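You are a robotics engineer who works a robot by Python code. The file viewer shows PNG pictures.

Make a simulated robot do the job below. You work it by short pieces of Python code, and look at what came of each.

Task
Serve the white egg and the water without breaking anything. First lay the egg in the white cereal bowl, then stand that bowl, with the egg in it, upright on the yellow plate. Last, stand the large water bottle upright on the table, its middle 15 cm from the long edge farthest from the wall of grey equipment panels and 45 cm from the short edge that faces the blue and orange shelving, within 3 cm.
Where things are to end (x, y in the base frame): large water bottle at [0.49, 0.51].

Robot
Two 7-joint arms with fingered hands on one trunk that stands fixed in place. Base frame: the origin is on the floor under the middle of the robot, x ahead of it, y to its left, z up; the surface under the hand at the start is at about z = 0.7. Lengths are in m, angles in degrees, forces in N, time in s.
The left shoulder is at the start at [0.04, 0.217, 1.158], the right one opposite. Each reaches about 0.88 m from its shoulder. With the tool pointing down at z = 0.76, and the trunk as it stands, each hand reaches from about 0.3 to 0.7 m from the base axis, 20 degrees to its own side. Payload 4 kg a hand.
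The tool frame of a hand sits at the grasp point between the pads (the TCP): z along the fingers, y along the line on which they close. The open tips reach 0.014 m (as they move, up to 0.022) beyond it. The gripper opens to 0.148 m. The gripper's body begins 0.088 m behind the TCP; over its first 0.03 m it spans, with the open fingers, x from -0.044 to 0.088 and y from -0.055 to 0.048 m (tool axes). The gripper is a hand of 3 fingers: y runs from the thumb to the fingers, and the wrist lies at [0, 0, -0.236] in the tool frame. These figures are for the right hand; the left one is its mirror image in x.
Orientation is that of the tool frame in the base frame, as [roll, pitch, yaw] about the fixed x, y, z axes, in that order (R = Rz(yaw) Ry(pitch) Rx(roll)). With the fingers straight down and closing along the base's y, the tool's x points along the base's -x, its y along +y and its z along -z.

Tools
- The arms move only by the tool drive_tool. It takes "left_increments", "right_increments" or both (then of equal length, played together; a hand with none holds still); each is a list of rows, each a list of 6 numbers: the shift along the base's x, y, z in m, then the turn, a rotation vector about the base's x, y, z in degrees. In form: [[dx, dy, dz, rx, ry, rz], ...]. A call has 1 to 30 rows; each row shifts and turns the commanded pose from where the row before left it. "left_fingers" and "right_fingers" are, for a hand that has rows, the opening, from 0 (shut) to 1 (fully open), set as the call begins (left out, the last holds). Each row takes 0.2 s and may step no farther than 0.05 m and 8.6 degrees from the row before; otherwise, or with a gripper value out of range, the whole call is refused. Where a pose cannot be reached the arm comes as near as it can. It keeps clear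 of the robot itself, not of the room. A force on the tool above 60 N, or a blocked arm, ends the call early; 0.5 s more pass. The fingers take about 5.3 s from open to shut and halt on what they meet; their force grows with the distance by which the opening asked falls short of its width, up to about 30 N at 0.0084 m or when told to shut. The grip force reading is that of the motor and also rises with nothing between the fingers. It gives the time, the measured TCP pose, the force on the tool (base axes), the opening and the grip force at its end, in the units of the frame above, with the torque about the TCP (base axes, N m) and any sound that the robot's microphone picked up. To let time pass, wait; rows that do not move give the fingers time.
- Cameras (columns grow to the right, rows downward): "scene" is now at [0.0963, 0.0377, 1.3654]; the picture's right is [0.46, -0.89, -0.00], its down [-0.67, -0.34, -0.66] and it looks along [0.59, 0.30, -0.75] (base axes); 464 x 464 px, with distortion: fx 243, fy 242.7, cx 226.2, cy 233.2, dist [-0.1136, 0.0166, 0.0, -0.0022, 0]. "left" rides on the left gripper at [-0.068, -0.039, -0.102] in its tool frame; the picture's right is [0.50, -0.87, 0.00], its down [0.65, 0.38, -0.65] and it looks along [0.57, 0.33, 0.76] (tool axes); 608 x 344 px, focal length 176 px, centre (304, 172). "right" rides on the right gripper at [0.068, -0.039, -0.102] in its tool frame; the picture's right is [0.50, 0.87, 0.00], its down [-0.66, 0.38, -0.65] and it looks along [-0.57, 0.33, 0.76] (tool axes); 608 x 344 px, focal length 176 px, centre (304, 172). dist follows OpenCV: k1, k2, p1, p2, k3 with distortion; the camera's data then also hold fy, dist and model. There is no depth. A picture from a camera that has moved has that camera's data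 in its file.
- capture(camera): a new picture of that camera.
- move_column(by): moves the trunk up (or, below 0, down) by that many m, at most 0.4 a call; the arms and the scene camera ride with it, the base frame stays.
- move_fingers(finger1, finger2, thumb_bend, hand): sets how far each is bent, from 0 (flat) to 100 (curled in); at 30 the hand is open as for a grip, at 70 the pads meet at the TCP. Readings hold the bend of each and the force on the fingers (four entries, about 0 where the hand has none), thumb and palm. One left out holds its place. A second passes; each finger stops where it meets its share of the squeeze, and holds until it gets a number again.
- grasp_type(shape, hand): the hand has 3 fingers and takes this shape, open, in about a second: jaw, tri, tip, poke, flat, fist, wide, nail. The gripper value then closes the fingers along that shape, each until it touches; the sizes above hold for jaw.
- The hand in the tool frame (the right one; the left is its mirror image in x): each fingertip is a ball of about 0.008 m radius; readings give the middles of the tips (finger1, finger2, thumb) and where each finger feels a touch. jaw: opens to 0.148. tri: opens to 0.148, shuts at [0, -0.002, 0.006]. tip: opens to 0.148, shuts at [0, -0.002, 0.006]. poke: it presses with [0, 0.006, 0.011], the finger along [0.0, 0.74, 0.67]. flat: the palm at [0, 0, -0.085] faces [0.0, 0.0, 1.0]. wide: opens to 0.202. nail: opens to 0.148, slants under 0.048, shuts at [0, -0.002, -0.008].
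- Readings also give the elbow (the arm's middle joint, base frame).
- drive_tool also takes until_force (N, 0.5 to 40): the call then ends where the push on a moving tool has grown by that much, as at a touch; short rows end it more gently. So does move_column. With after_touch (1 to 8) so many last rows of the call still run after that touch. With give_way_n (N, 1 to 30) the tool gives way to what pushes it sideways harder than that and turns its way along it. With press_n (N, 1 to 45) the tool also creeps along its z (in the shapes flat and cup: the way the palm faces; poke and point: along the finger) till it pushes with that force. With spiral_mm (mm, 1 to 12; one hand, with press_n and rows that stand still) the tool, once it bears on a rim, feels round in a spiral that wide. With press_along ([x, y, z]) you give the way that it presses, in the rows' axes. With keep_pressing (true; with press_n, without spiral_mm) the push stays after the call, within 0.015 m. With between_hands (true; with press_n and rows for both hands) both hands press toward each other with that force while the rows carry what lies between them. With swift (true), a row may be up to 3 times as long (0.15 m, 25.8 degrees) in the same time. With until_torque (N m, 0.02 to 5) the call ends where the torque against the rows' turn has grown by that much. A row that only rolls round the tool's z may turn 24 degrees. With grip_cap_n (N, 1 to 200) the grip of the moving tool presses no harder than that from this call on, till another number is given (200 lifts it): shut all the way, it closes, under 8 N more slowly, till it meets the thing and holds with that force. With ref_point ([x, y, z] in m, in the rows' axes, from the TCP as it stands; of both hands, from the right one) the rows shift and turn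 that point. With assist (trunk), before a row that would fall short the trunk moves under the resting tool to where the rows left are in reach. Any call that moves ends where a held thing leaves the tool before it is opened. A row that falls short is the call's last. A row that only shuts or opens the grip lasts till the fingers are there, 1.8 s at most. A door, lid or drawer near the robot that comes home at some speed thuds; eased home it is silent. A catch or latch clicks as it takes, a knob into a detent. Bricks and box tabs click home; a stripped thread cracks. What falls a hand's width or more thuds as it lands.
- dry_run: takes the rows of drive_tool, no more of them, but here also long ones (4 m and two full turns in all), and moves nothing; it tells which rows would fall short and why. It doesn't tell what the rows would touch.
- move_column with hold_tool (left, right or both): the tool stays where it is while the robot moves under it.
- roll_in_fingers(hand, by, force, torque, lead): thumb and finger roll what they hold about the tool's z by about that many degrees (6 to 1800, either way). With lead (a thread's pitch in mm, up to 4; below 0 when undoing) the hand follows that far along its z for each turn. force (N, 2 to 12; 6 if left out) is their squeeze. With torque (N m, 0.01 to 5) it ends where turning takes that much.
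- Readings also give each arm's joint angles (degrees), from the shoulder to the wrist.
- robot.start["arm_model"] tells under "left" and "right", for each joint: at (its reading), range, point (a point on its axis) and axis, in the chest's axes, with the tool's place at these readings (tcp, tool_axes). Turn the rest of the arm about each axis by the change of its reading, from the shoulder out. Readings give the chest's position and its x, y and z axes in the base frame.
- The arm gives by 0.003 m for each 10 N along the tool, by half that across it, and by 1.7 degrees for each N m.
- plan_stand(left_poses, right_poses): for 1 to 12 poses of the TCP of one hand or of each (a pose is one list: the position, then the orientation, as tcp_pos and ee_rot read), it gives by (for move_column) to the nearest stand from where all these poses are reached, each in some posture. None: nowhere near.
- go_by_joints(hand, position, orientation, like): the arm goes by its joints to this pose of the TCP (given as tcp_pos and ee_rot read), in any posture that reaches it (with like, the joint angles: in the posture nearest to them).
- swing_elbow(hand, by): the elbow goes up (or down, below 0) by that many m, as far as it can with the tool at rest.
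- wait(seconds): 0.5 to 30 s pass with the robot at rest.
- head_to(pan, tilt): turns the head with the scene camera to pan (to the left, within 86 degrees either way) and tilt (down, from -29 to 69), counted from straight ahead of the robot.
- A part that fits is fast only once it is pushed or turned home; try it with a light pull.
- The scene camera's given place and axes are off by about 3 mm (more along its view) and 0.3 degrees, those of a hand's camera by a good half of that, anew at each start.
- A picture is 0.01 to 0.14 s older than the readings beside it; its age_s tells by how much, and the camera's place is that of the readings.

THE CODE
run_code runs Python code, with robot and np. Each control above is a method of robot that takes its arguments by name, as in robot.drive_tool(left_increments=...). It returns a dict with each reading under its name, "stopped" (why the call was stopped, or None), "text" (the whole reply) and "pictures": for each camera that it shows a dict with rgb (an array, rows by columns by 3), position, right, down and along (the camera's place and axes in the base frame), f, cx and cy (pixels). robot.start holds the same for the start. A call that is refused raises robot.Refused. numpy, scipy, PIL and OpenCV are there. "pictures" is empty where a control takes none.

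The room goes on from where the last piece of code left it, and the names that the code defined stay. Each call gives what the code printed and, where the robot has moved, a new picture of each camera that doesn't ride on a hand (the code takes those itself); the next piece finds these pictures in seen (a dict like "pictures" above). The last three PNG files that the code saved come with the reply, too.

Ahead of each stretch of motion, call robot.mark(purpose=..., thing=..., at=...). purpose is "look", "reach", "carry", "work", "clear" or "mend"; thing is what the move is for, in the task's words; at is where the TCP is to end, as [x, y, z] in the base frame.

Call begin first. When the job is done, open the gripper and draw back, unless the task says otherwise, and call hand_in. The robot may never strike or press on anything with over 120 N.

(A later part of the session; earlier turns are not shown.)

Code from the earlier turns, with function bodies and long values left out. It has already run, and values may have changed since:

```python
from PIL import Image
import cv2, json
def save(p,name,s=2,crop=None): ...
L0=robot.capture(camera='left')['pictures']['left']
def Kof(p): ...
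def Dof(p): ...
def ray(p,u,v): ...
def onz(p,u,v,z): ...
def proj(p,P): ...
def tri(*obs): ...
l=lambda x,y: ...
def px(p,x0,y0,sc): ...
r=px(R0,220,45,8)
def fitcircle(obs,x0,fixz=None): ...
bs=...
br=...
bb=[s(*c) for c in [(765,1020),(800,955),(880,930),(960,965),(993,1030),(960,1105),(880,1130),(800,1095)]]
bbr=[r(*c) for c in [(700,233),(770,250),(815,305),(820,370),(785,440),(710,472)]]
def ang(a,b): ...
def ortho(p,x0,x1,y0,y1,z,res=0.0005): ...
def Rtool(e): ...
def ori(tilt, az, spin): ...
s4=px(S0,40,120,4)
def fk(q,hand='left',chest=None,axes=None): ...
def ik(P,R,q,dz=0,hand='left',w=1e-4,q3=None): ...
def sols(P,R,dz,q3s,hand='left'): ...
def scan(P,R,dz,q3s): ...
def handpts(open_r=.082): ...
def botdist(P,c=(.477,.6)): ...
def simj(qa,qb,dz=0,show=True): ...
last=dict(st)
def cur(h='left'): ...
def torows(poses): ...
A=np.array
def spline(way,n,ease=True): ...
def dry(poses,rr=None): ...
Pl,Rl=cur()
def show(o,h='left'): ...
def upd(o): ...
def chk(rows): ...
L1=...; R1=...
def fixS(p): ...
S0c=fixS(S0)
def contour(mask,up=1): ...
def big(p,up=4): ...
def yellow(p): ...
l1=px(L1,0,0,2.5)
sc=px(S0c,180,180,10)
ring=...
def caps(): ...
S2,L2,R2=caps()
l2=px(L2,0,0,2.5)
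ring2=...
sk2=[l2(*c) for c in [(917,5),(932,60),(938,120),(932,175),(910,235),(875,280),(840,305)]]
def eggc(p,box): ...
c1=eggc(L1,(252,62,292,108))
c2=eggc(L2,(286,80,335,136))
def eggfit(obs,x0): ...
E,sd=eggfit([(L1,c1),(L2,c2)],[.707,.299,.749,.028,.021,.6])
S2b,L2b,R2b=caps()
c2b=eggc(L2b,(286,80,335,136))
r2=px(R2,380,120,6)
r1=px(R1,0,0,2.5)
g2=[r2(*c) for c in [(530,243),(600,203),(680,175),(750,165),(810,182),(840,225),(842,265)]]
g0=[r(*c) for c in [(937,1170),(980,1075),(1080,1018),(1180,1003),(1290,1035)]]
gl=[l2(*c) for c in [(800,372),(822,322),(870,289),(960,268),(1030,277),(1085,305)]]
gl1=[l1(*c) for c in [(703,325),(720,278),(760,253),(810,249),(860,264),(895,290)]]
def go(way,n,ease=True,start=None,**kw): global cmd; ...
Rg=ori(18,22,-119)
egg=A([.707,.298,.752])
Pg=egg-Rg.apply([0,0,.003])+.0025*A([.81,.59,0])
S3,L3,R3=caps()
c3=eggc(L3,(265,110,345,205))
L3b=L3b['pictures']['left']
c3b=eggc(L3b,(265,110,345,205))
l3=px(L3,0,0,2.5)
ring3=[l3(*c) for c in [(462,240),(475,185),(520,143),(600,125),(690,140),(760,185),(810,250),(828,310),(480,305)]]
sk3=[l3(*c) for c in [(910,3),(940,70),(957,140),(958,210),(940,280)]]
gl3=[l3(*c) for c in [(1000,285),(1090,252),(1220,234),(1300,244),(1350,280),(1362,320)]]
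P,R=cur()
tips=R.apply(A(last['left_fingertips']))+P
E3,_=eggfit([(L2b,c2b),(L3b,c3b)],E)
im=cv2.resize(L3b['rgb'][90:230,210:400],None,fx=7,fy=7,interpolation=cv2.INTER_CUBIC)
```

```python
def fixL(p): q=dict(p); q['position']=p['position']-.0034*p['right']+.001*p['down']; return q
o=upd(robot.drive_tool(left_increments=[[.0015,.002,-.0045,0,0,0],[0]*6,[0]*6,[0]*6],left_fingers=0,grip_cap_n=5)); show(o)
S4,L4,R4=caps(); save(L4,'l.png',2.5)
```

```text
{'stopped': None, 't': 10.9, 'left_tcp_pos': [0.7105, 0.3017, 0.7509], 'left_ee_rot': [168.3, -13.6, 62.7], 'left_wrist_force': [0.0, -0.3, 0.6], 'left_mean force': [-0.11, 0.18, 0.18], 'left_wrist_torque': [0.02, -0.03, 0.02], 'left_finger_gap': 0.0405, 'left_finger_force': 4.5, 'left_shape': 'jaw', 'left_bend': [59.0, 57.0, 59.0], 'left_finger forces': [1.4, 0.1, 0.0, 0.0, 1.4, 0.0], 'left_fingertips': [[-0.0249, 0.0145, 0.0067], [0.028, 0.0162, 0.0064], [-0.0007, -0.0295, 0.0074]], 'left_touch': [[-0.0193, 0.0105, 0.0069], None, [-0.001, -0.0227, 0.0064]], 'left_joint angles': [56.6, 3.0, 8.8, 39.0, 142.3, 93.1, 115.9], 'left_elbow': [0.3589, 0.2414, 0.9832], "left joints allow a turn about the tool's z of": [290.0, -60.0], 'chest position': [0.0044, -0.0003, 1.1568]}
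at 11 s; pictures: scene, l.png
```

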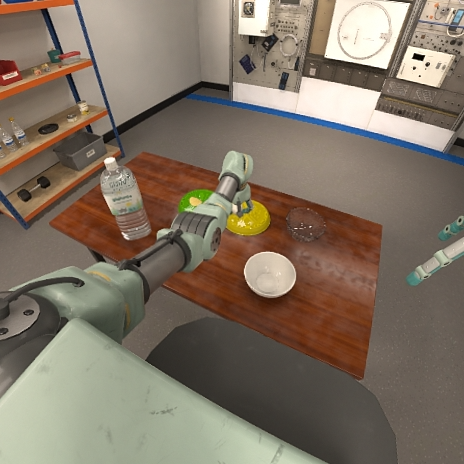

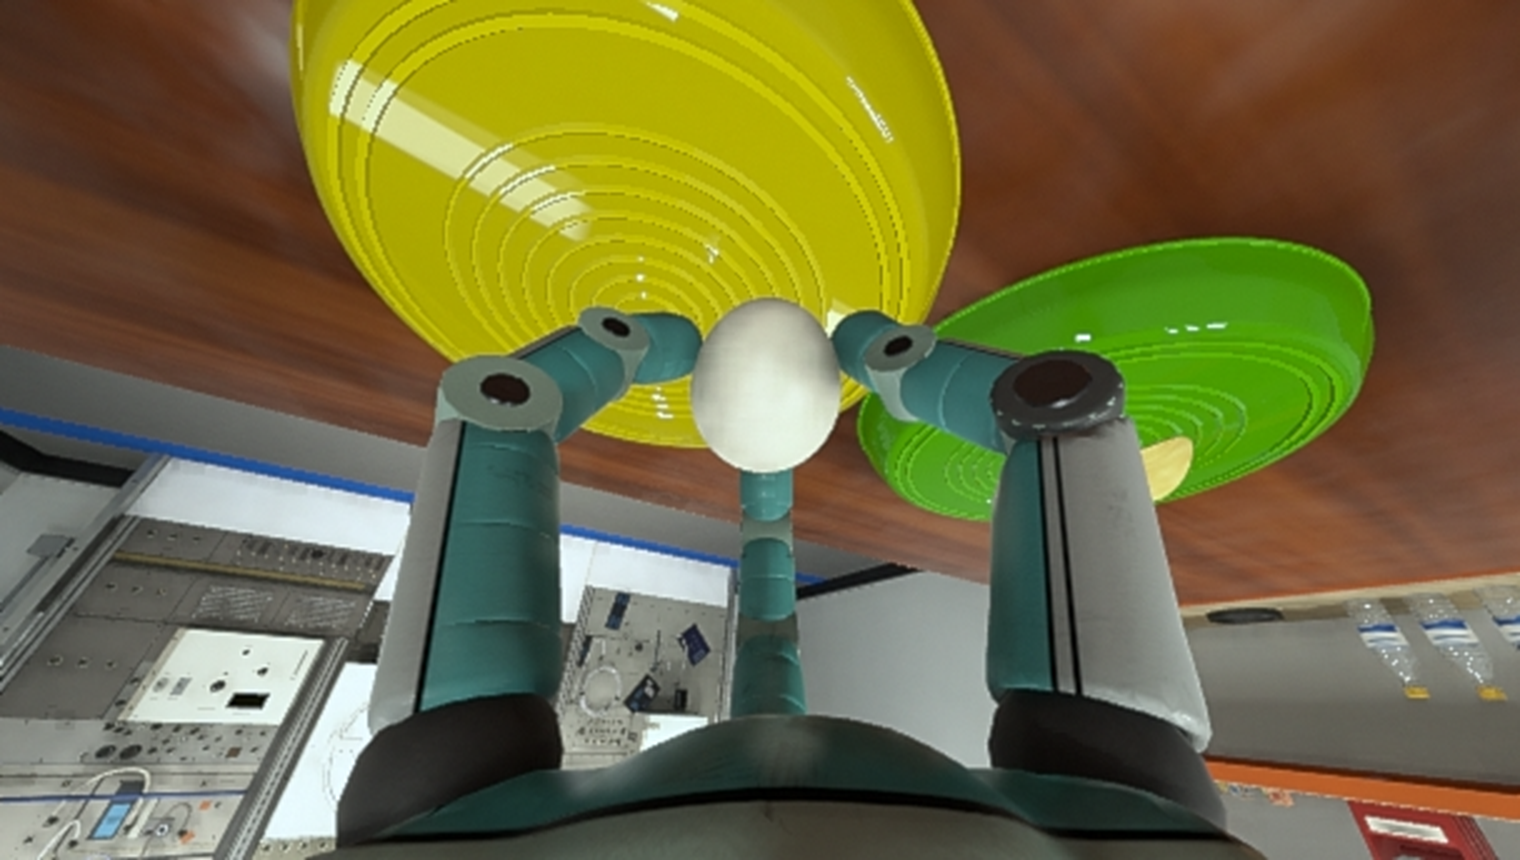

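```python
o=upd(robot.capture(camera='left')); show(o); save(o['pictures']['left'],'l.png',6,(210,90,400,230))
```

```text
{'stopped': None, 'taken': ''}
at 11 s; pictures: l.png
```

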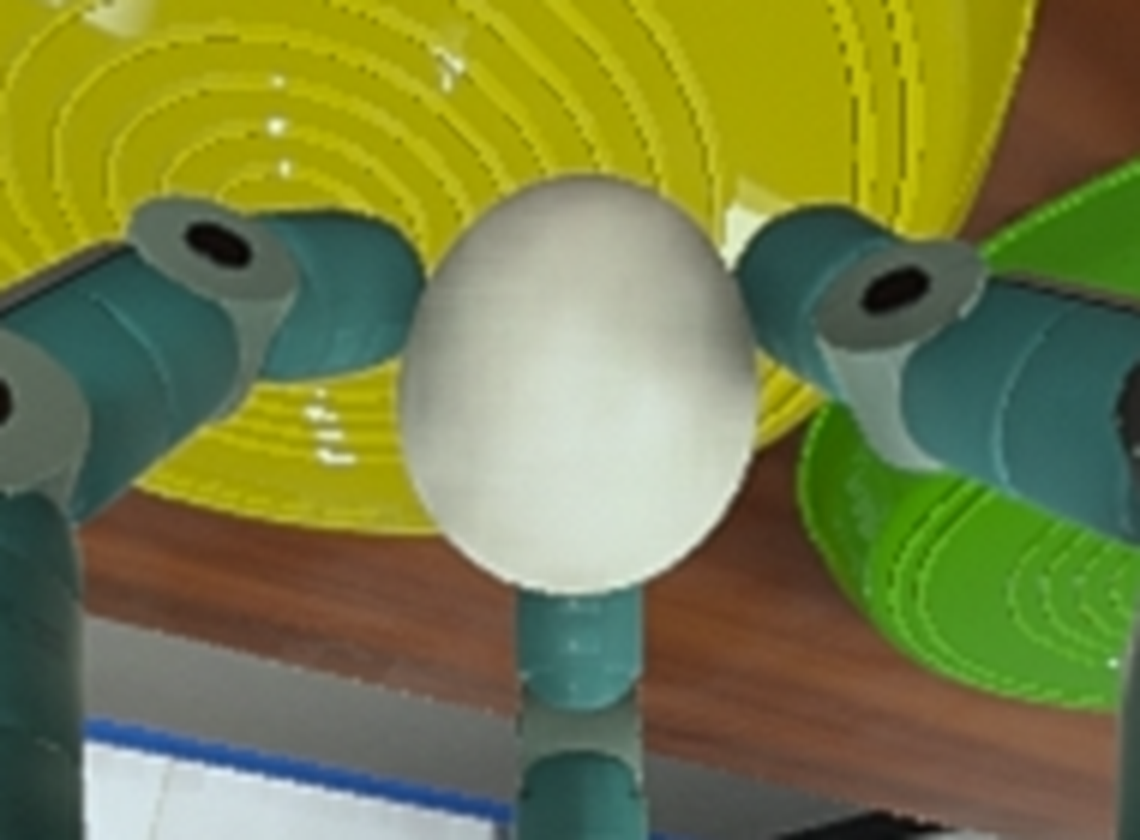

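```python
o=upd(robot.wait(seconds=.6)); show(o)
L4=robot.capture(camera='left')['pictures']['left']; c4=eggc(L4,(265,110,345,205))
P,R=cur(); E4,_=eggfit([(fixL(L1),c1),(fixL(L2b),c2b),(fixL(L3b),c3b),(fixL(L4),c4)],E); print(E4,_,R.inv().apply(E4[:3]-P))
```

```text
{'stopped': None, 't': 11.5, 'left_tcp_pos': [0.7106, 0.3017, 0.7506], 'left_ee_rot': [168.3, -13.6, 62.7], 'left_wrist_force': [0.5, 0.1, -0.8], 'left_mean force': [0.29, 0.11, 0.04], 'left_wrist_torque': [0.0, 0.0, 0.02], 'left_finger_gap': 0.0411, 'left_finger_force': 4.9, 'left_shape': 'jaw', 'left_bend': [59.0, 58.0, 59.0], 'left_finger forces': [4.2, 4.3, 0.1, 0.0, 4.6, 0.1], 'left_fingertips': [[-0.0231, 0.0135, 0.0066], [0.0266, 0.0146, 0.0066], [-0.0001, -0.0286, 0.0059]], 'left_touch': [[-0.0191, 0.0112, 0.0058], [0.0205, 0.0123, 0.0054], [-0.0008, -0.0235, 0.006]], 'left_joint angles': [56.6, 3.0, 8.8, 39.0, 142.3, 93.0, 115.9], 'left_elbow': [0.3589, 0.2414, 0.9832], 'chest position': [0.0045, -0.0003, 1.1568]}
[0.7129 0.3016 0.7492 0.0324 0.0218 0.549 ] 0.001896624187106698 [0.0006 0.0017 0.002 ]
at 12 s; pictures: scene
```

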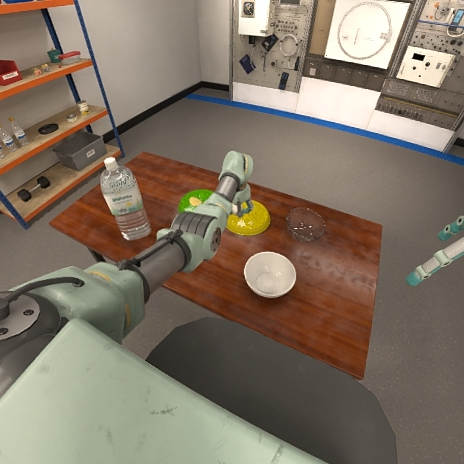

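```python
def joints(p,pose,pts,w=.0095):
    # side faces of finger1 (left in picture) -> (r,z)
    p=fixL(p); P,R=pose; out=[]
    e1=A([-np.cos(np.radians(30)),.5,0]); n1=A([-.5,-np.cos(np.radians(30)),0])
    for x,y in pts:
        o,d=ray(p,(x+.5)/2.5-.5,(y+.5)/2.5-.5); o=R.inv().apply(o-P); d=R.inv().apply(d)
        e,n=(e1,n1) if x<760 else (A([0,-1,0]),A([-1,0,0]))
        X=o+d*(w-o@n)/(d@n); out.append((round(X@e,4),round(X[2],4)))
    return A(out)
print(joints(L0,(Pl,Rl),[(395,378),(430,258),(1148,375),(1110,257)]))
print(joints(L3,(A([.7096,.2989,.7543]),Rtool([168.3,-13.6,62.7])),[(435,380),(550,301),(1127,376),(957,323)]))
print(joints(L4,cur(),[(505,388),(616,326),(1053,382),(898,345)]))
Rb=ori(14,-10,-130); Pb=A([.497,.089,.80])
P,R=cur()
way=[(P+[-.004,-.002,.03],R),(A([.66,.255,.805]),ori(17,15,-121)),(A([.53,.12,.81]),Rb),(Pb,Rb)]
p=spline([cur()]+way,14); print(chk(torows(p)),dry(p+[(Pb-[0,0,.035],Rb),(Pb-[0,0,.07],Rb)]))
```

```text
[[ 0.0679 -0.0509]
 [ 0.0795 -0.0198]
 [ 0.0672 -0.0494]
 [ 0.0791 -0.0181]]
[[ 0.0649 -0.0483]
 [ 0.0597 -0.0147]
 [ 0.0668 -0.0484]
 [ 0.0521 -0.017 ]]
[[ 0.0572 -0.0429]
 [ 0.0466 -0.0112]
 [ 0.0579 -0.0419]
 [ 0.0386 -0.0128]]
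(np.float64(0.0332), np.float64(1.76)) every row is in reach
at 12 s; pictures: scene
```

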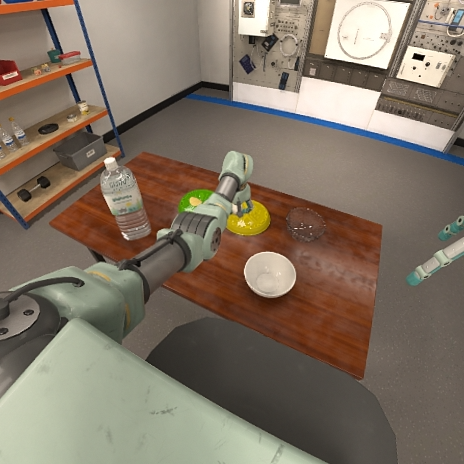

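```python
robot.mark(purpose='carry',thing='white egg',at=[.5,.09,.733])
go(way,16)
S5,L5,R5=caps(); save(L5,'l.png',2.5); save(R5,'r.png',6,(370,40,608,200)); save(S5,'s.png',6,(160,150,340,330))
```

```text
{'stopped': None, 't': 16.0, 'left_tcp_pos': [0.4965, 0.0883, 0.8002], 'left_ee_rot': [167.8, -7.0, 50.6], 'left_wrist_force': [-0.6, 0.2, -0.9], 'left_wrist_torque': [-0.01, -0.03, -0.04], 'left_finger_gap': 0.0409, 'left_finger_force': 5.2, 'left_shape': 'jaw', 'left_bend': [59.0, 58.0, 59.0], 'left_finger forces': [3.9, 3.3, 0.1, 0.0, 4.8, 0.1], 'left_fingertips': [[-0.0251, 0.0128, 0.0057], [0.0266, 0.0146, 0.0066], [-0.0001, -0.0286, 0.0059]], 'left_touch': [[-0.0208, 0.0097, 0.0067], [0.0201, 0.012, 0.0072], [-0.0005, -0.0233, 0.0056]], 'left_joint angles': [35.3, 9.6, -34.4, 108.2, 131.9, 162.1, 110.2], 'left_elbow': [0.2721, 0.2606, 0.8784], "left joints allow a turn about the tool's z of": [310.0, -60.0], 'chest position': [0.0037, -0.0007, 1.1569]}
at 16 s; pictures: scene, l.png, r.png, s.png
```

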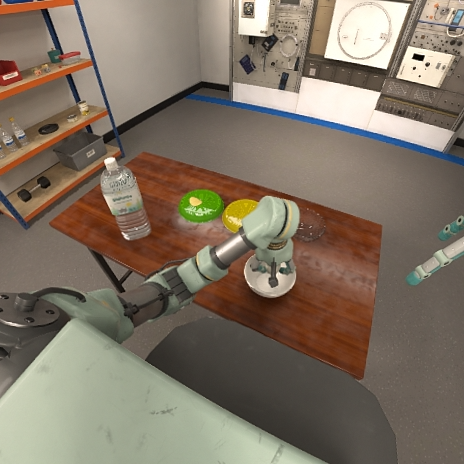

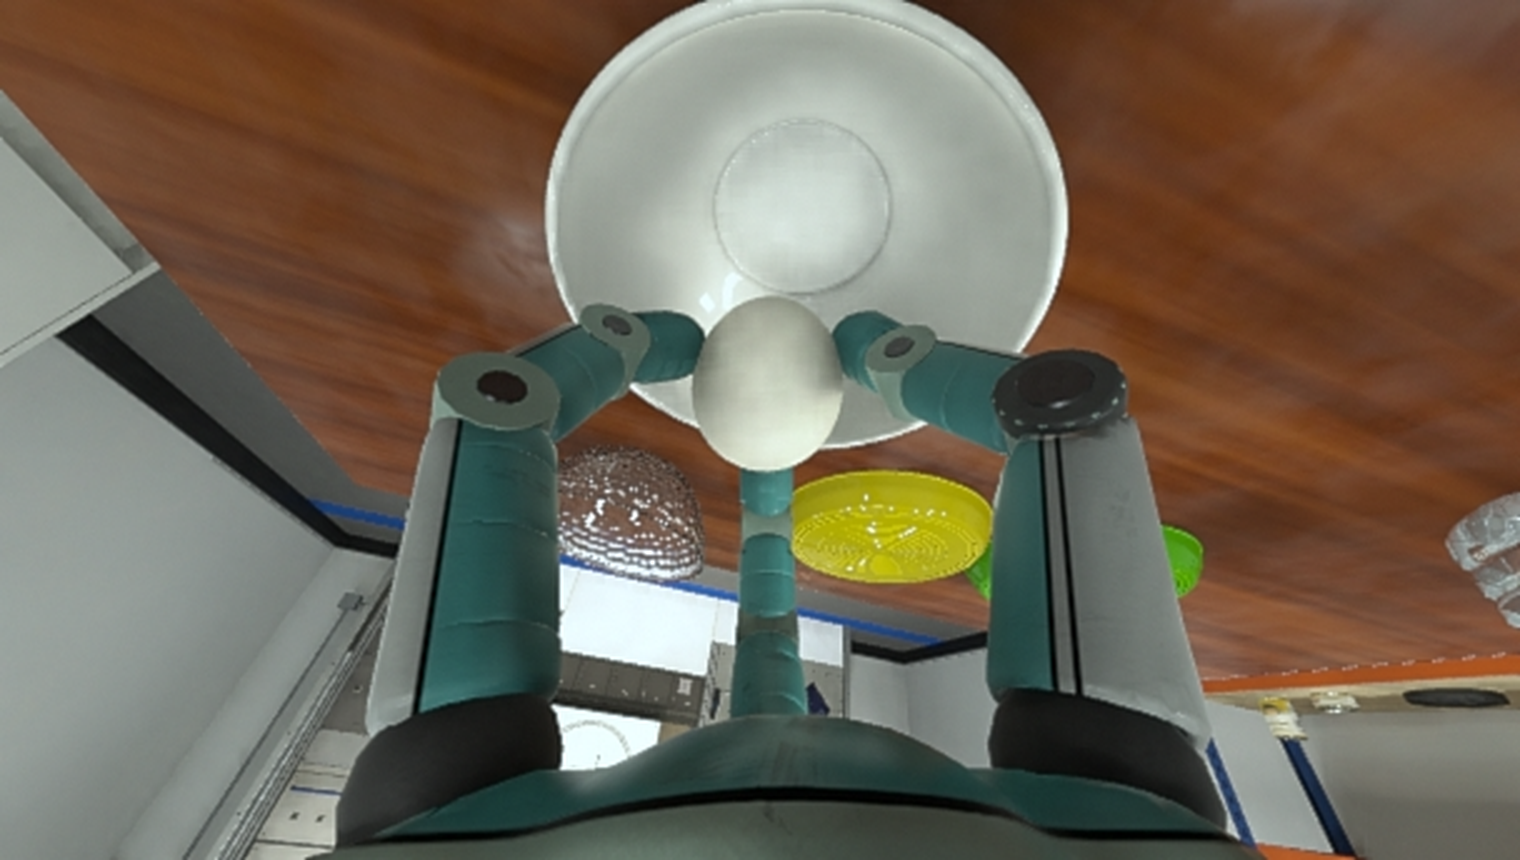

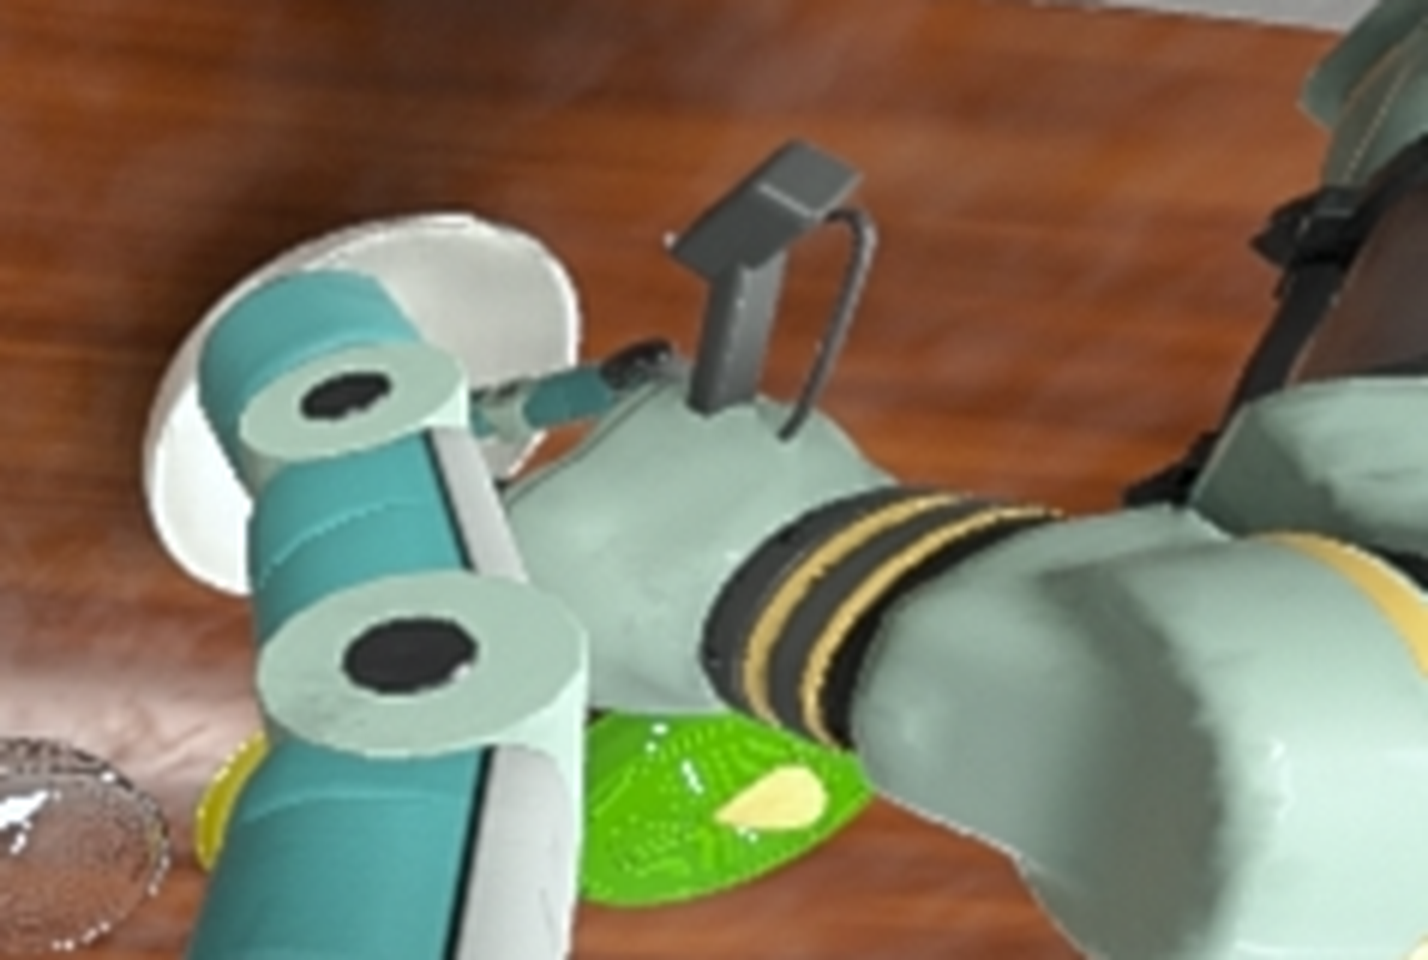

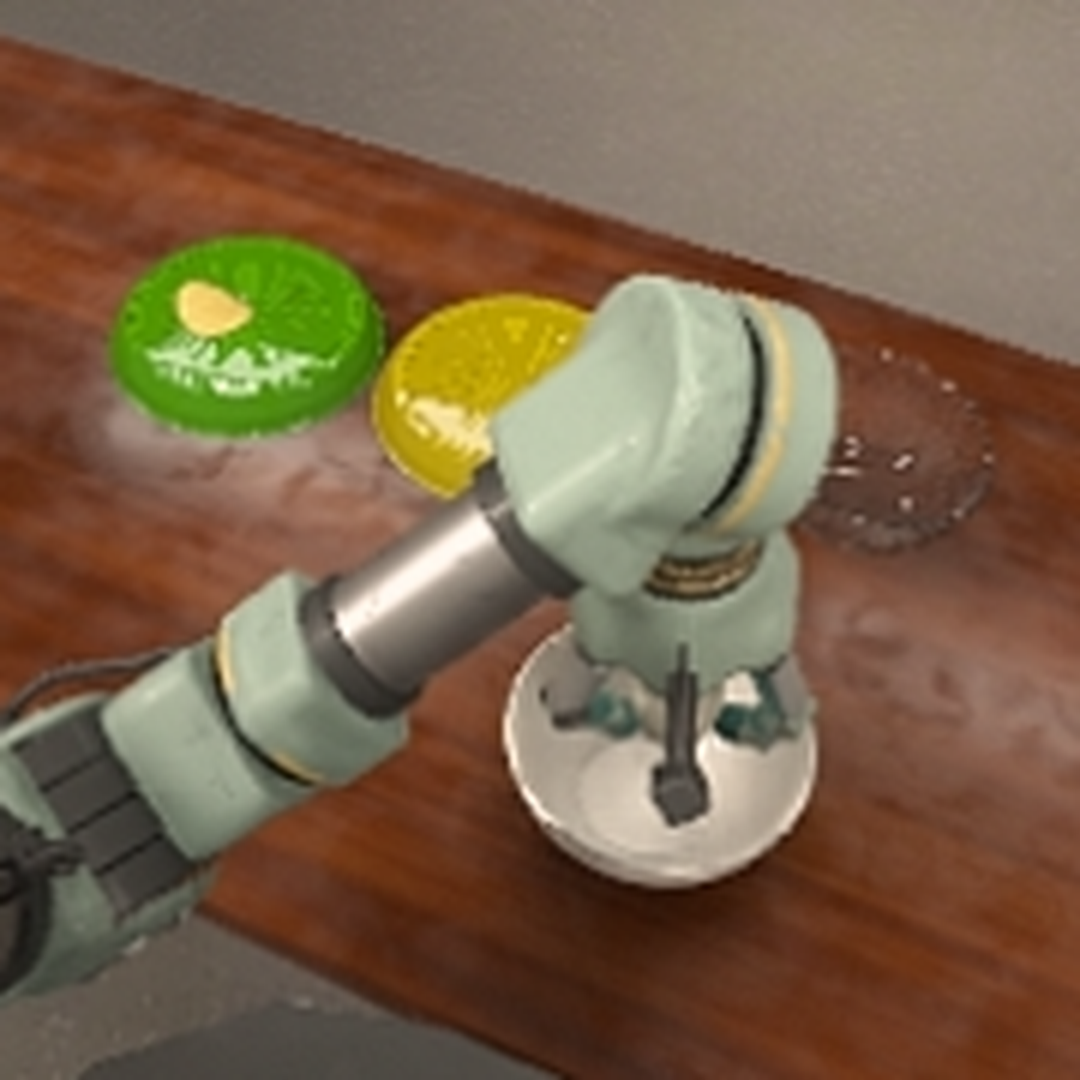

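```python
l5=px(fixL(L5),0,0,2.5)
rim5=[l5(*c) for c in [(545,215),(556,140),(590,75),(640,33),(700,3),(910,3),(975,40),(1030,100),(1060,160),(1069,220),(1058,295),(1030,350),(900,435),(840,448),(660,410),(560,295)]]
fl5=[l5(*c) for c in [(714,205),(735,148),(800,119),(865,145),(890,205),(870,265),(805,293),(738,268)]]
in5=[l5(*c) for c in [(560,215),(600,100),(700,25),(800,10),(920,32),(1010,110),(1048,220),(1038,300)]]
bsc=[(S0c,)+o[1:] for o in bs]; bbc=[(S0c,)+o[1:] for o in bb]
B,_=fitcircle(rim5+br+bsc,[.49,.09,.77,.075]); print(B,_,fitcircle(rim5,B,B[2]),fitcircle(in5,B,B[2]-.003))
F,_=fitcircle(fl5+bbr+bbc,[.49,.09,.71,.034]); print(F,_,[fitcircle(fl5,F,z)[0] for z in (.705,.71,.715)])
fing={150:[(.035,-.095),(.0575,-.043),(.047,-.011),(.028,.006)],30:[(.035,-.095),(.059,-.043),(.049,-.011),(.030,.006)],-90:[(.035,-.095),(.058,-.042),(.039,-.013),(.0286,.006)]}
def fpts(fing,n=8):
    out=[]
    for a,J in fing.items():
        J=A(J); pts=np.vstack([np.linspace(J[i],J[i+1],n) for i in range(3)])
        out.append(np.c_[pts[:,0]*np.cos(np.radians(a)),pts[:,0]*np.sin(np.radians(a)),pts[:,1]])
    return out
prof=A([(.034,.708),(.048,.716),(.058,.73),(.065,.748),(.069,.765),(.072,.769)]); prof=np.vstack([np.linspace(prof[i],prof[i+1],10) for i in range(5)])
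Bc=fitcircle(rim5,B,B[2])[0][:2]
def clear(P,R):
    out=[]
    for f in fpts(fing):
        W=R.apply(f)+P; rz=np.c_[np.linalg.norm(W[:,:2]-Bc,axis=1),W[:,2]]; out.append(np.linalg.norm(rz[:,None]-prof,axis=2).min()-.0095)
    return A(out)
for R in (Rb,ori(12,-10,-130),ori(10,-10,-130)):
    best=max(((clear(A([Bc[0]+dx,Bc[1]+dy,.733]),R).min(),dx,dy) for dx in np.arange(0,.02,.001) for dy in np.arange(-.008,.008,.001))); print(best,dry(spline([cur(),(A([Bc[0]+best[1],Bc[1]+best[2],.73]),R)],6)))
```

```text
[0.487  0.0884 0.7738 0.0744] 0.0014372810548056146 (array([0.485 , 0.0886, 0.7773, 0.0737]), np.float64(0.000682742446619885)) (array([0.4868, 0.089 , 0.7742, 0.0715]), np.float64(0.0003040790437041069))
[0.4861 0.088  0.7176 0.0342] 0.001277406939666024 [array([0.4902, 0.0896, 1.5895, 0.0361]), array([0.4877, 0.0889, 0.718 , 0.0351]), array([0.4853, 0.0882, 0.7176, 0.0341])]
(np.float64(0.002510247546843279), np.float64(0.01), np.float64(-0.004)) every row is in reach
(np.float64(0.002485358246449165), np.float64(0.009000000000000001), np.float64(-0.004)) every row is in reach
(np.float64(0.0029406148392916564), np.float64(0.007), np.float64(-0.003)) every row is in reach
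at 16 s; pictures: scene
```

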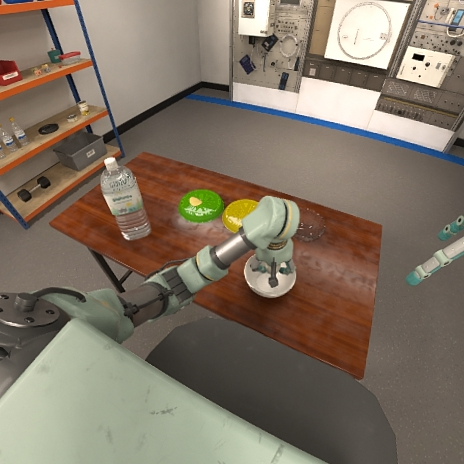

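```python
Rb2=ori(13,-10,-130)
go([(A([.497,.086,.750]),Rb2)],5,start=cmd)
o=upd(robot.drive_tool(left_increments=[[0,0,-.002,0,0,0]]*11,until_force=1.5)); show(o)
S6,L6,R6=caps(); save(L6,'l.png',2.5); save(S6,'s.png',10,(225,225,315,315))
```

```text
{'stopped': None, 't': 17.6, 'left_tcp_pos': [0.4964, 0.0851, 0.7505], 'left_ee_rot': [168.8, -6.6, 50.3], 'left_wrist_force': [0.3, 0.3, -0.3], 'left_wrist_torque': [-0.03, 0.01, -0.03], 'left_finger_gap': 0.0409, 'left_finger_force': 5.1, 'left_shape': 'jaw', 'left_bend': [59.0, 58.0, 59.0], 'left_finger forces': [4.0, 3.4, 0.0, 0.0, 5.0, 0.0], 'left_fingertips': [[-0.0251, 0.0128, 0.0057], [0.0266, 0.0146, 0.0066], [-0.0001, -0.0286, 0.0059]], 'left_touch': [[-0.0198, 0.01, 0.0059], [0.0196, 0.0125, 0.0066], [-0.0012, -0.0234, 0.0055]], 'left_joint angles': [27.1, 2.7, -26.4, 102.9, 130.8, 148.4, 109.3], 'left_elbow': [0.2313, 0.2187, 0.8471], "left joints allow a turn about the tool's z of": [310.0, -20.0], 'chest position': [0.0045, -0.0017, 1.1563]}
{'stopped': "stopped in row 11 (left hand): the force on the tool changed by as much as was asked; the commanded pose now lies on the row's line, as far along as the tool got", 't': 20.2, 'left_tcp_pos': [0.4962, 0.0855, 0.7336], 'left_ee_rot': [168.8, -6.6, 50.3], 'left_wrist_force': [-0.2, 0.1, 0.1], 'left_wrist_torque': [0.03, -0.01, 0.02], 'left_finger_gap': 0.0413, 'left_finger_force': 5.0, 'left_shape': 'jaw', 'left_bend': [59.0, 58.0, 59.0], 'left_finger forces': [4.0, 3.7, 0.1, 0.0, 5.3, 0.1], 'left_fingertips': [[-0.0238, 0.0143, 0.0059], [0.0254, 0.0141, 0.0062], [-0.0001, -0.0286, 0.0059]], 'left_touch': [[-0.0196, 0.0102, 0.0057], [0.0217, 0.0112, 0.0066], [-0.0012, -0.023, 0.0061]], 'left_joint angles': [25.2, 1.2, -24.7, 101.3, 132.2, 143.2, 110.7], 'left_elbow':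 [0.221, 0.2087, 0.8431], "left joints allow a turn about the tool's z of": [310.0, 0.0], 'chest position': [0.0045, -0.0017, 1.1563], 'stopped in row 11 (left hand)': "the force on the tool changed by as much as was asked; the commanded pose now lies on the row's line, as far along as the tool got"}
at 20 s; pictures: scene, l.png, s.png
```

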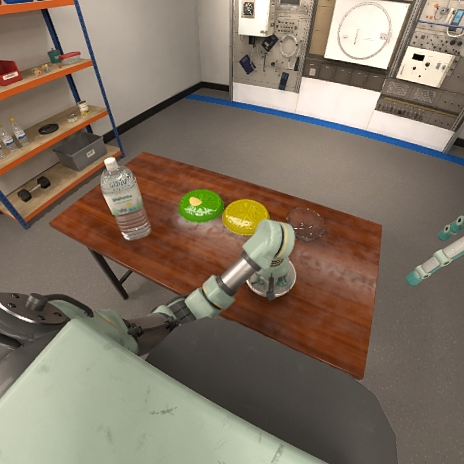

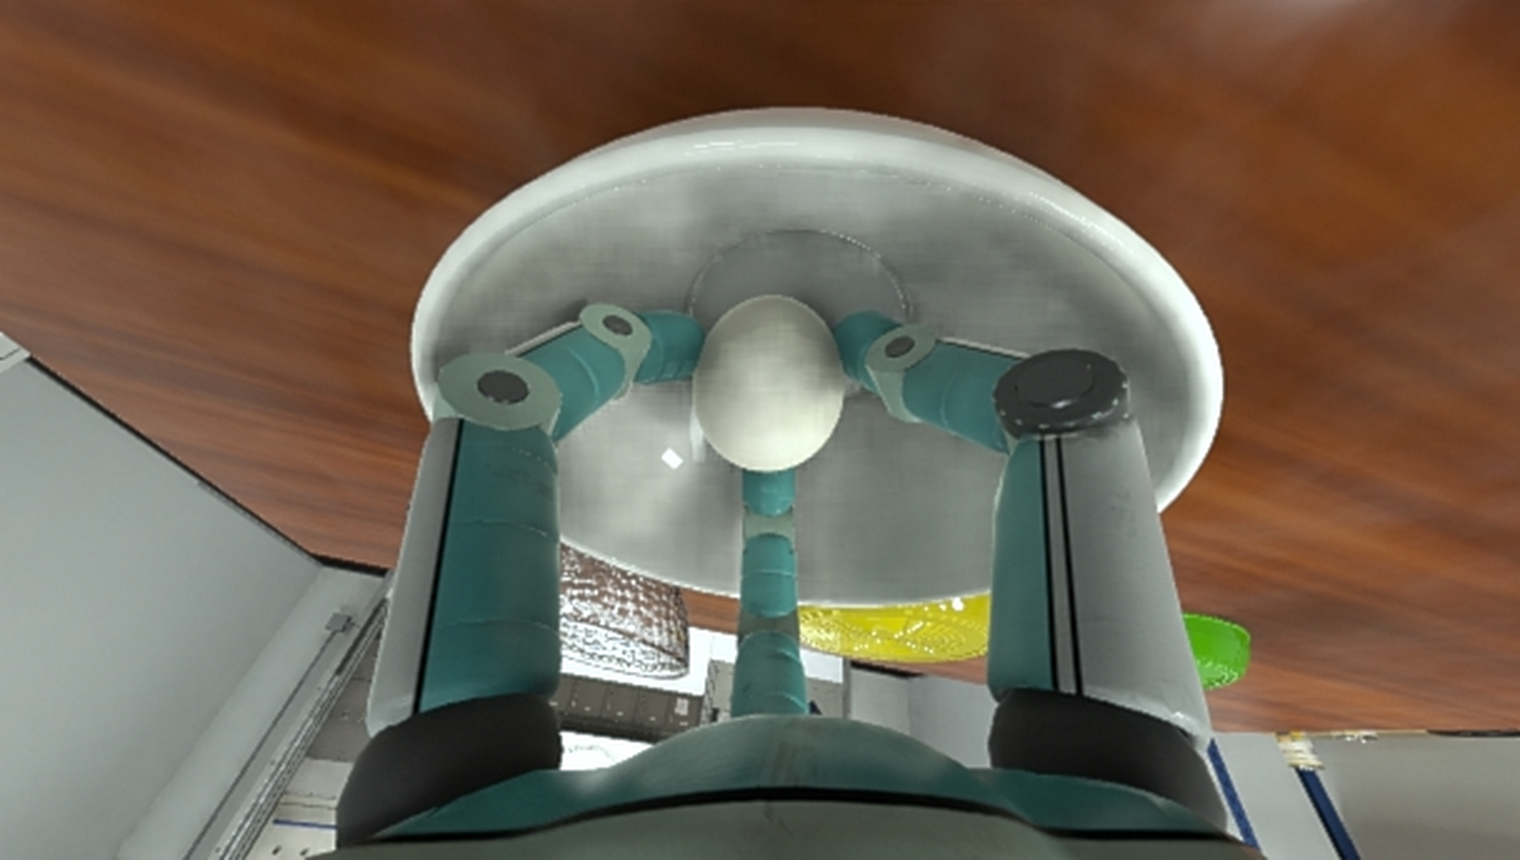

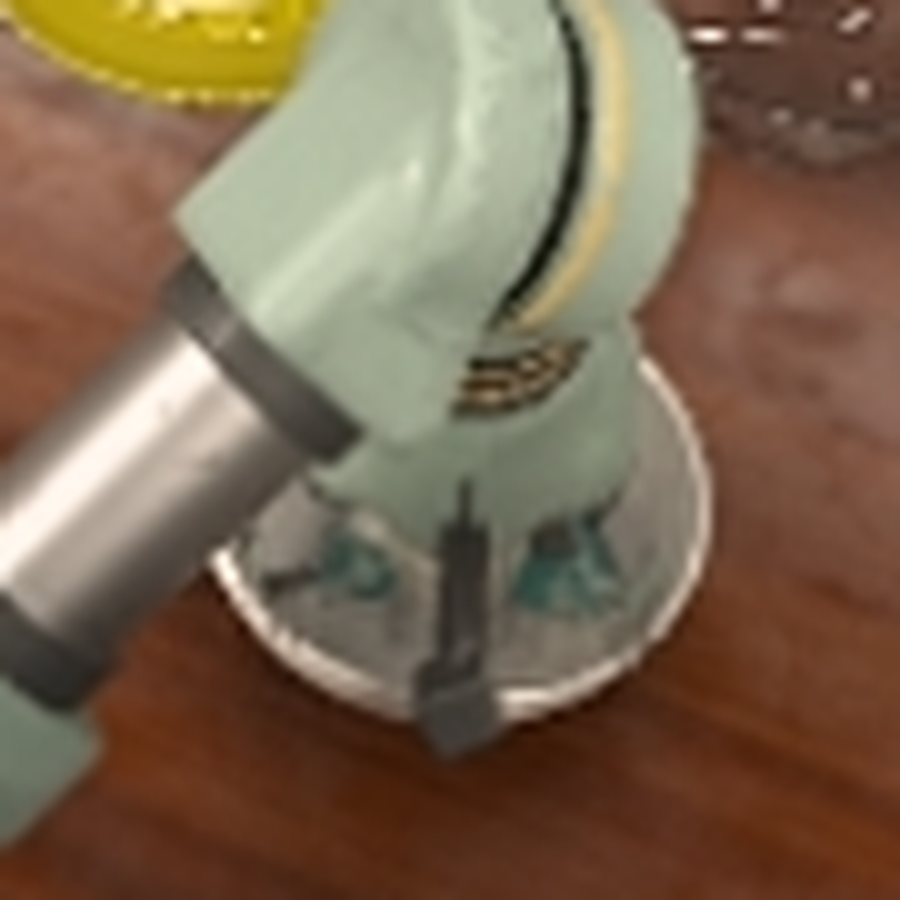

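```python
o=upd(robot.wait(seconds=.6)); print(o['left_mean force'],o['left_tcp_pos'],o['left_finger forces'])
l6=px(fixL(L6),0,0,2.5)
rim6=[l6(*c) for c in [(411,345),(425,280),(470,225),(520,190),(1080,190),(1150,250),(1205,315),(1223,385),(1210,450),(1170,500),(420,400),(900,606),(680,587),(600,560)]]
fl6=[l6(*c) for c in [(690,300),(715,260),(760,236),(810,230),(860,244),(900,280),(913,312)]]
print(fitcircle(rim5+rim6,B),fitcircle(fl5+fl6,F))
```

```text
[0.01, 0.14, -0.38] [0.4962, 0.0856, 0.7338] [4.2, 3.7, 0.0, 0.0, 5.3, 0.1]
(array([0.4886, 0.0887, 0.7706, 0.0755]), np.float64(0.0013124205581193716)) (array([0.4808, 0.0863, 0.7247, 0.0319]), np.float64(0.0007930249769750468))
at 21 s; pictures: scene
```

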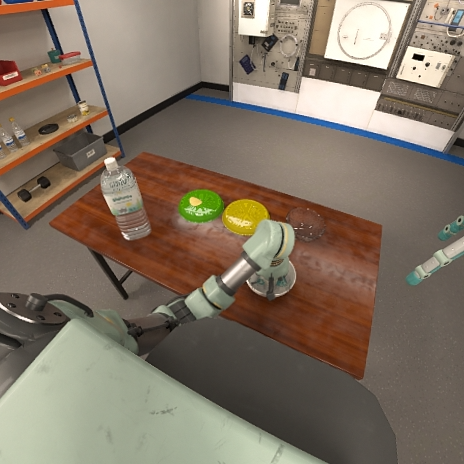

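```python
RA=ori(16,-30,-120); RP=ori(16,5,-85)
up=A([.492,.087,.815]); gp=A([.492,.0868,.756]); pp=A([.722,.265,.783])
P,R=cur()
p=spline([cur(),(P+[0,0,.04],R),(up,RA)],6)+spline([(up,RA),(gp,RA)],3)[1:]+spline([(gp,RA),(gp+[0,0,.025],RA),(A([.58,.16,.805]),ori(16,-15,-105)),(pp+[0,0,.022],RP)],12)[1:]+[(pp-[0,0,.005],RP),(pp+[-.005,0,.06],RP)]
t=dry(p); print(t)
if 'fall short' not in t:
    robot.mark(purpose='clear',thing='white egg',at=up.tolist())
    o=upd(robot.drive_tool(left_increments=[[0,.001,-.0007,0,0,0],[0]*6,[0]*6],left_fingers=.36)); show(o)
    L7=robot.capture(camera='left')['pictures']['left']; save(L7,'l0.png',2)
    if max(o['left_finger forces'])<.6:
        P,R=cur(); go([(P+[-.002,0,.04],R),(up,RA)],7,left_fingers=1)
    S8,L8,R8=caps(); save(L8,'l.png',2.5)
```

```text
every row is in reach
{'stopped': None, 't': 22.0, 'left_tcp_pos': [0.4971, 0.0861, 0.7325], 'left_ee_rot': [168.8, -6.7, 50.3], 'left_wrist_force': [2.1, -0.9, -0.7], 'left_mean force': [0.33, -0.36, 0.03], 'left_wrist_torque': [0.03, 0.03, -0.02], 'left_finger_gap': 0.0513, 'left_finger_force': 0.0, 'left_shape': 'jaw', 'left_bend': [56.0, 55.0, 56.0], 'left_finger forces': [0.0, 0.0, 0.0, 0.1, 1.4, 0.0], 'left_fingertips': [[-0.0308, 0.0177, 0.0054], [0.0298, 0.0171, 0.0059], [0.0001, -0.0342, 0.0064]], 'left_touch': [None, None, [-0.002, -0.0691, -0.0433]], 'left_joint angles': [25.0, 1.2, -24.4, 101.1, 132.3, 142.8, 110.6], 'left_elbow': [0.2188, 0.2102, 0.8389], "left joints allow a turn about the tool's z of": [310.0, 0.0], 'chest position': [0.0045, -0.0018, 1.1563]}
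at 23 s; pictures: scene, l0.png, l.png
```

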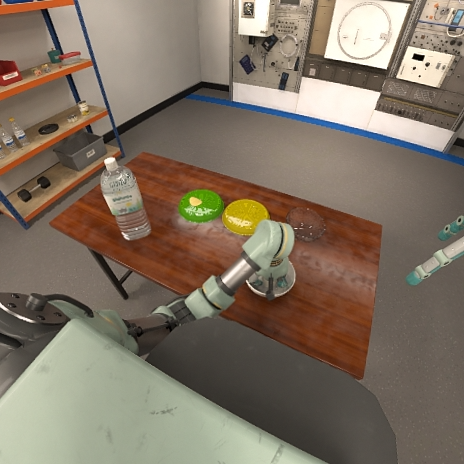

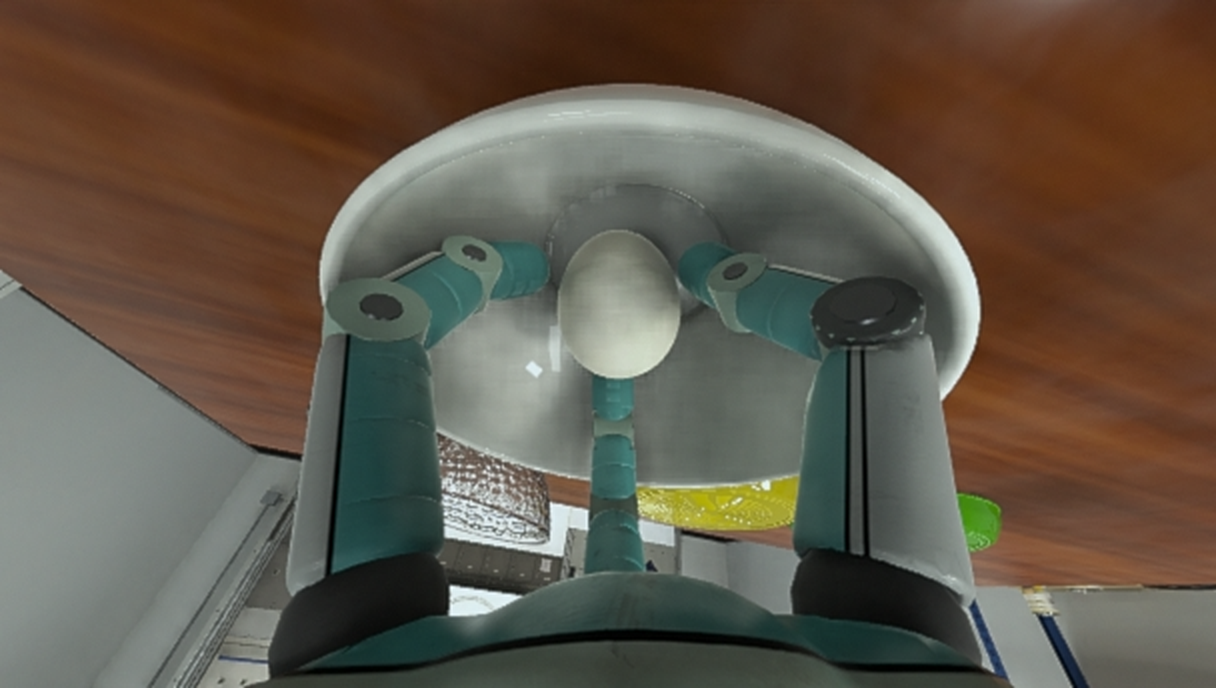

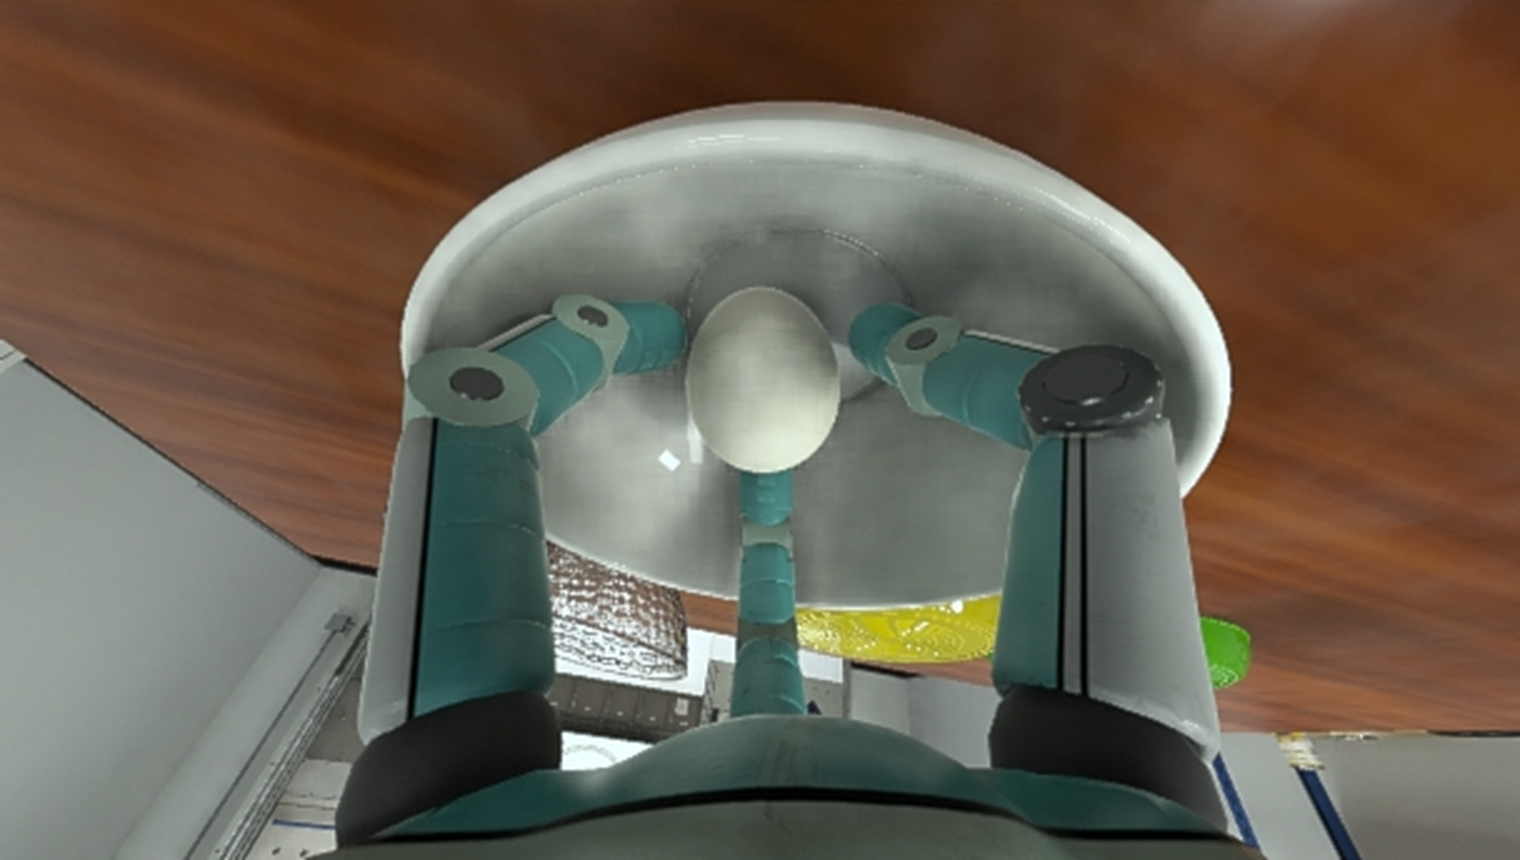

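```python
P,R=cur(); go([(P+[0,-.0005,.04],R),(up,RA)],7)
L7=robot.capture(camera='left')['pictures']['left']; save(L7,'l0.png',2)
if max(last['left_finger forces'])<.5:
    robot.mark(purpose='reach',thing='white cereal bowl',at=gp.tolist())
    o=upd(robot.grasp_type(shape='wide',hand='left')); show(o)
S8,L8,R8=caps(); save(L8,'l.png',2.5)
```

```text
{'stopped': None, 't': 26.2, 'left_tcp_pos': [0.491, 0.0872, 0.8157], 'left_ee_rot': [163.9, 0.0, 60.1], 'left_wrist_force': [-0.1, -0.4, -0.5], 'left_wrist_torque': [-0.01, 0.01, -0.01], 'left_finger_gap': 0.0522, 'left_finger_force': 0.1, 'left_shape': 'jaw', 'left_bend': [56.0, 55.0, 56.0], 'left_finger forces': [0.0, 0.0, 0.0, 0.0, 0.0, 0.0], 'left_fingertips': [[-0.0308, 0.0177, 0.0054], [0.0298, 0.0171, 0.0059], [-0.0003, -0.0352, 0.0061]], 'left_joint angles': [33.6, 9.3, -28.9, 111.6, 134.0, 163.4, 117.8], 'left_elbow': [0.2639, 0.2622, 0.8693], "left joints allow a turn about the tool's z of": [320.0, -50.0], 'chest position': [0.0045, -0.0015, 1.1566]}
{'stopped': None, 't': 27.1, 'left_tcp_pos': [0.4911, 0.0872, 0.8159], 'left_ee_rot': [163.9, 0.0, 60.1], 'left_wrist_force': [-0.1, -0.6, -0.1], 'left_wrist_torque': [-0.01, 0.0, 0.03], 'left_finger_gap': 0.1671, 'left_finger_force': 0.0, 'left_shape': 'wide', 'left_bend': [7.0, 6.0, 32.0], 'left_finger forces': [0.0, 0.0, 0.0, 0.1, 0.0, 0.0], 'left_fingertips': [[-0.0938, 0.0542, -0.0104], [0.0943, 0.0551, -0.0108], [0.0002, -0.103, -0.0085]], 'left_joint angles': [33.7, 9.4, -28.9, 111.6, 134.0, 163.5, 117.8], 'left_elbow': [0.259, 0.2596, 0.8684], 'chest position': [0.0045, -0.0015, 1.1566]}
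at 27 s; pictures: scene, l0.png, l.png
```

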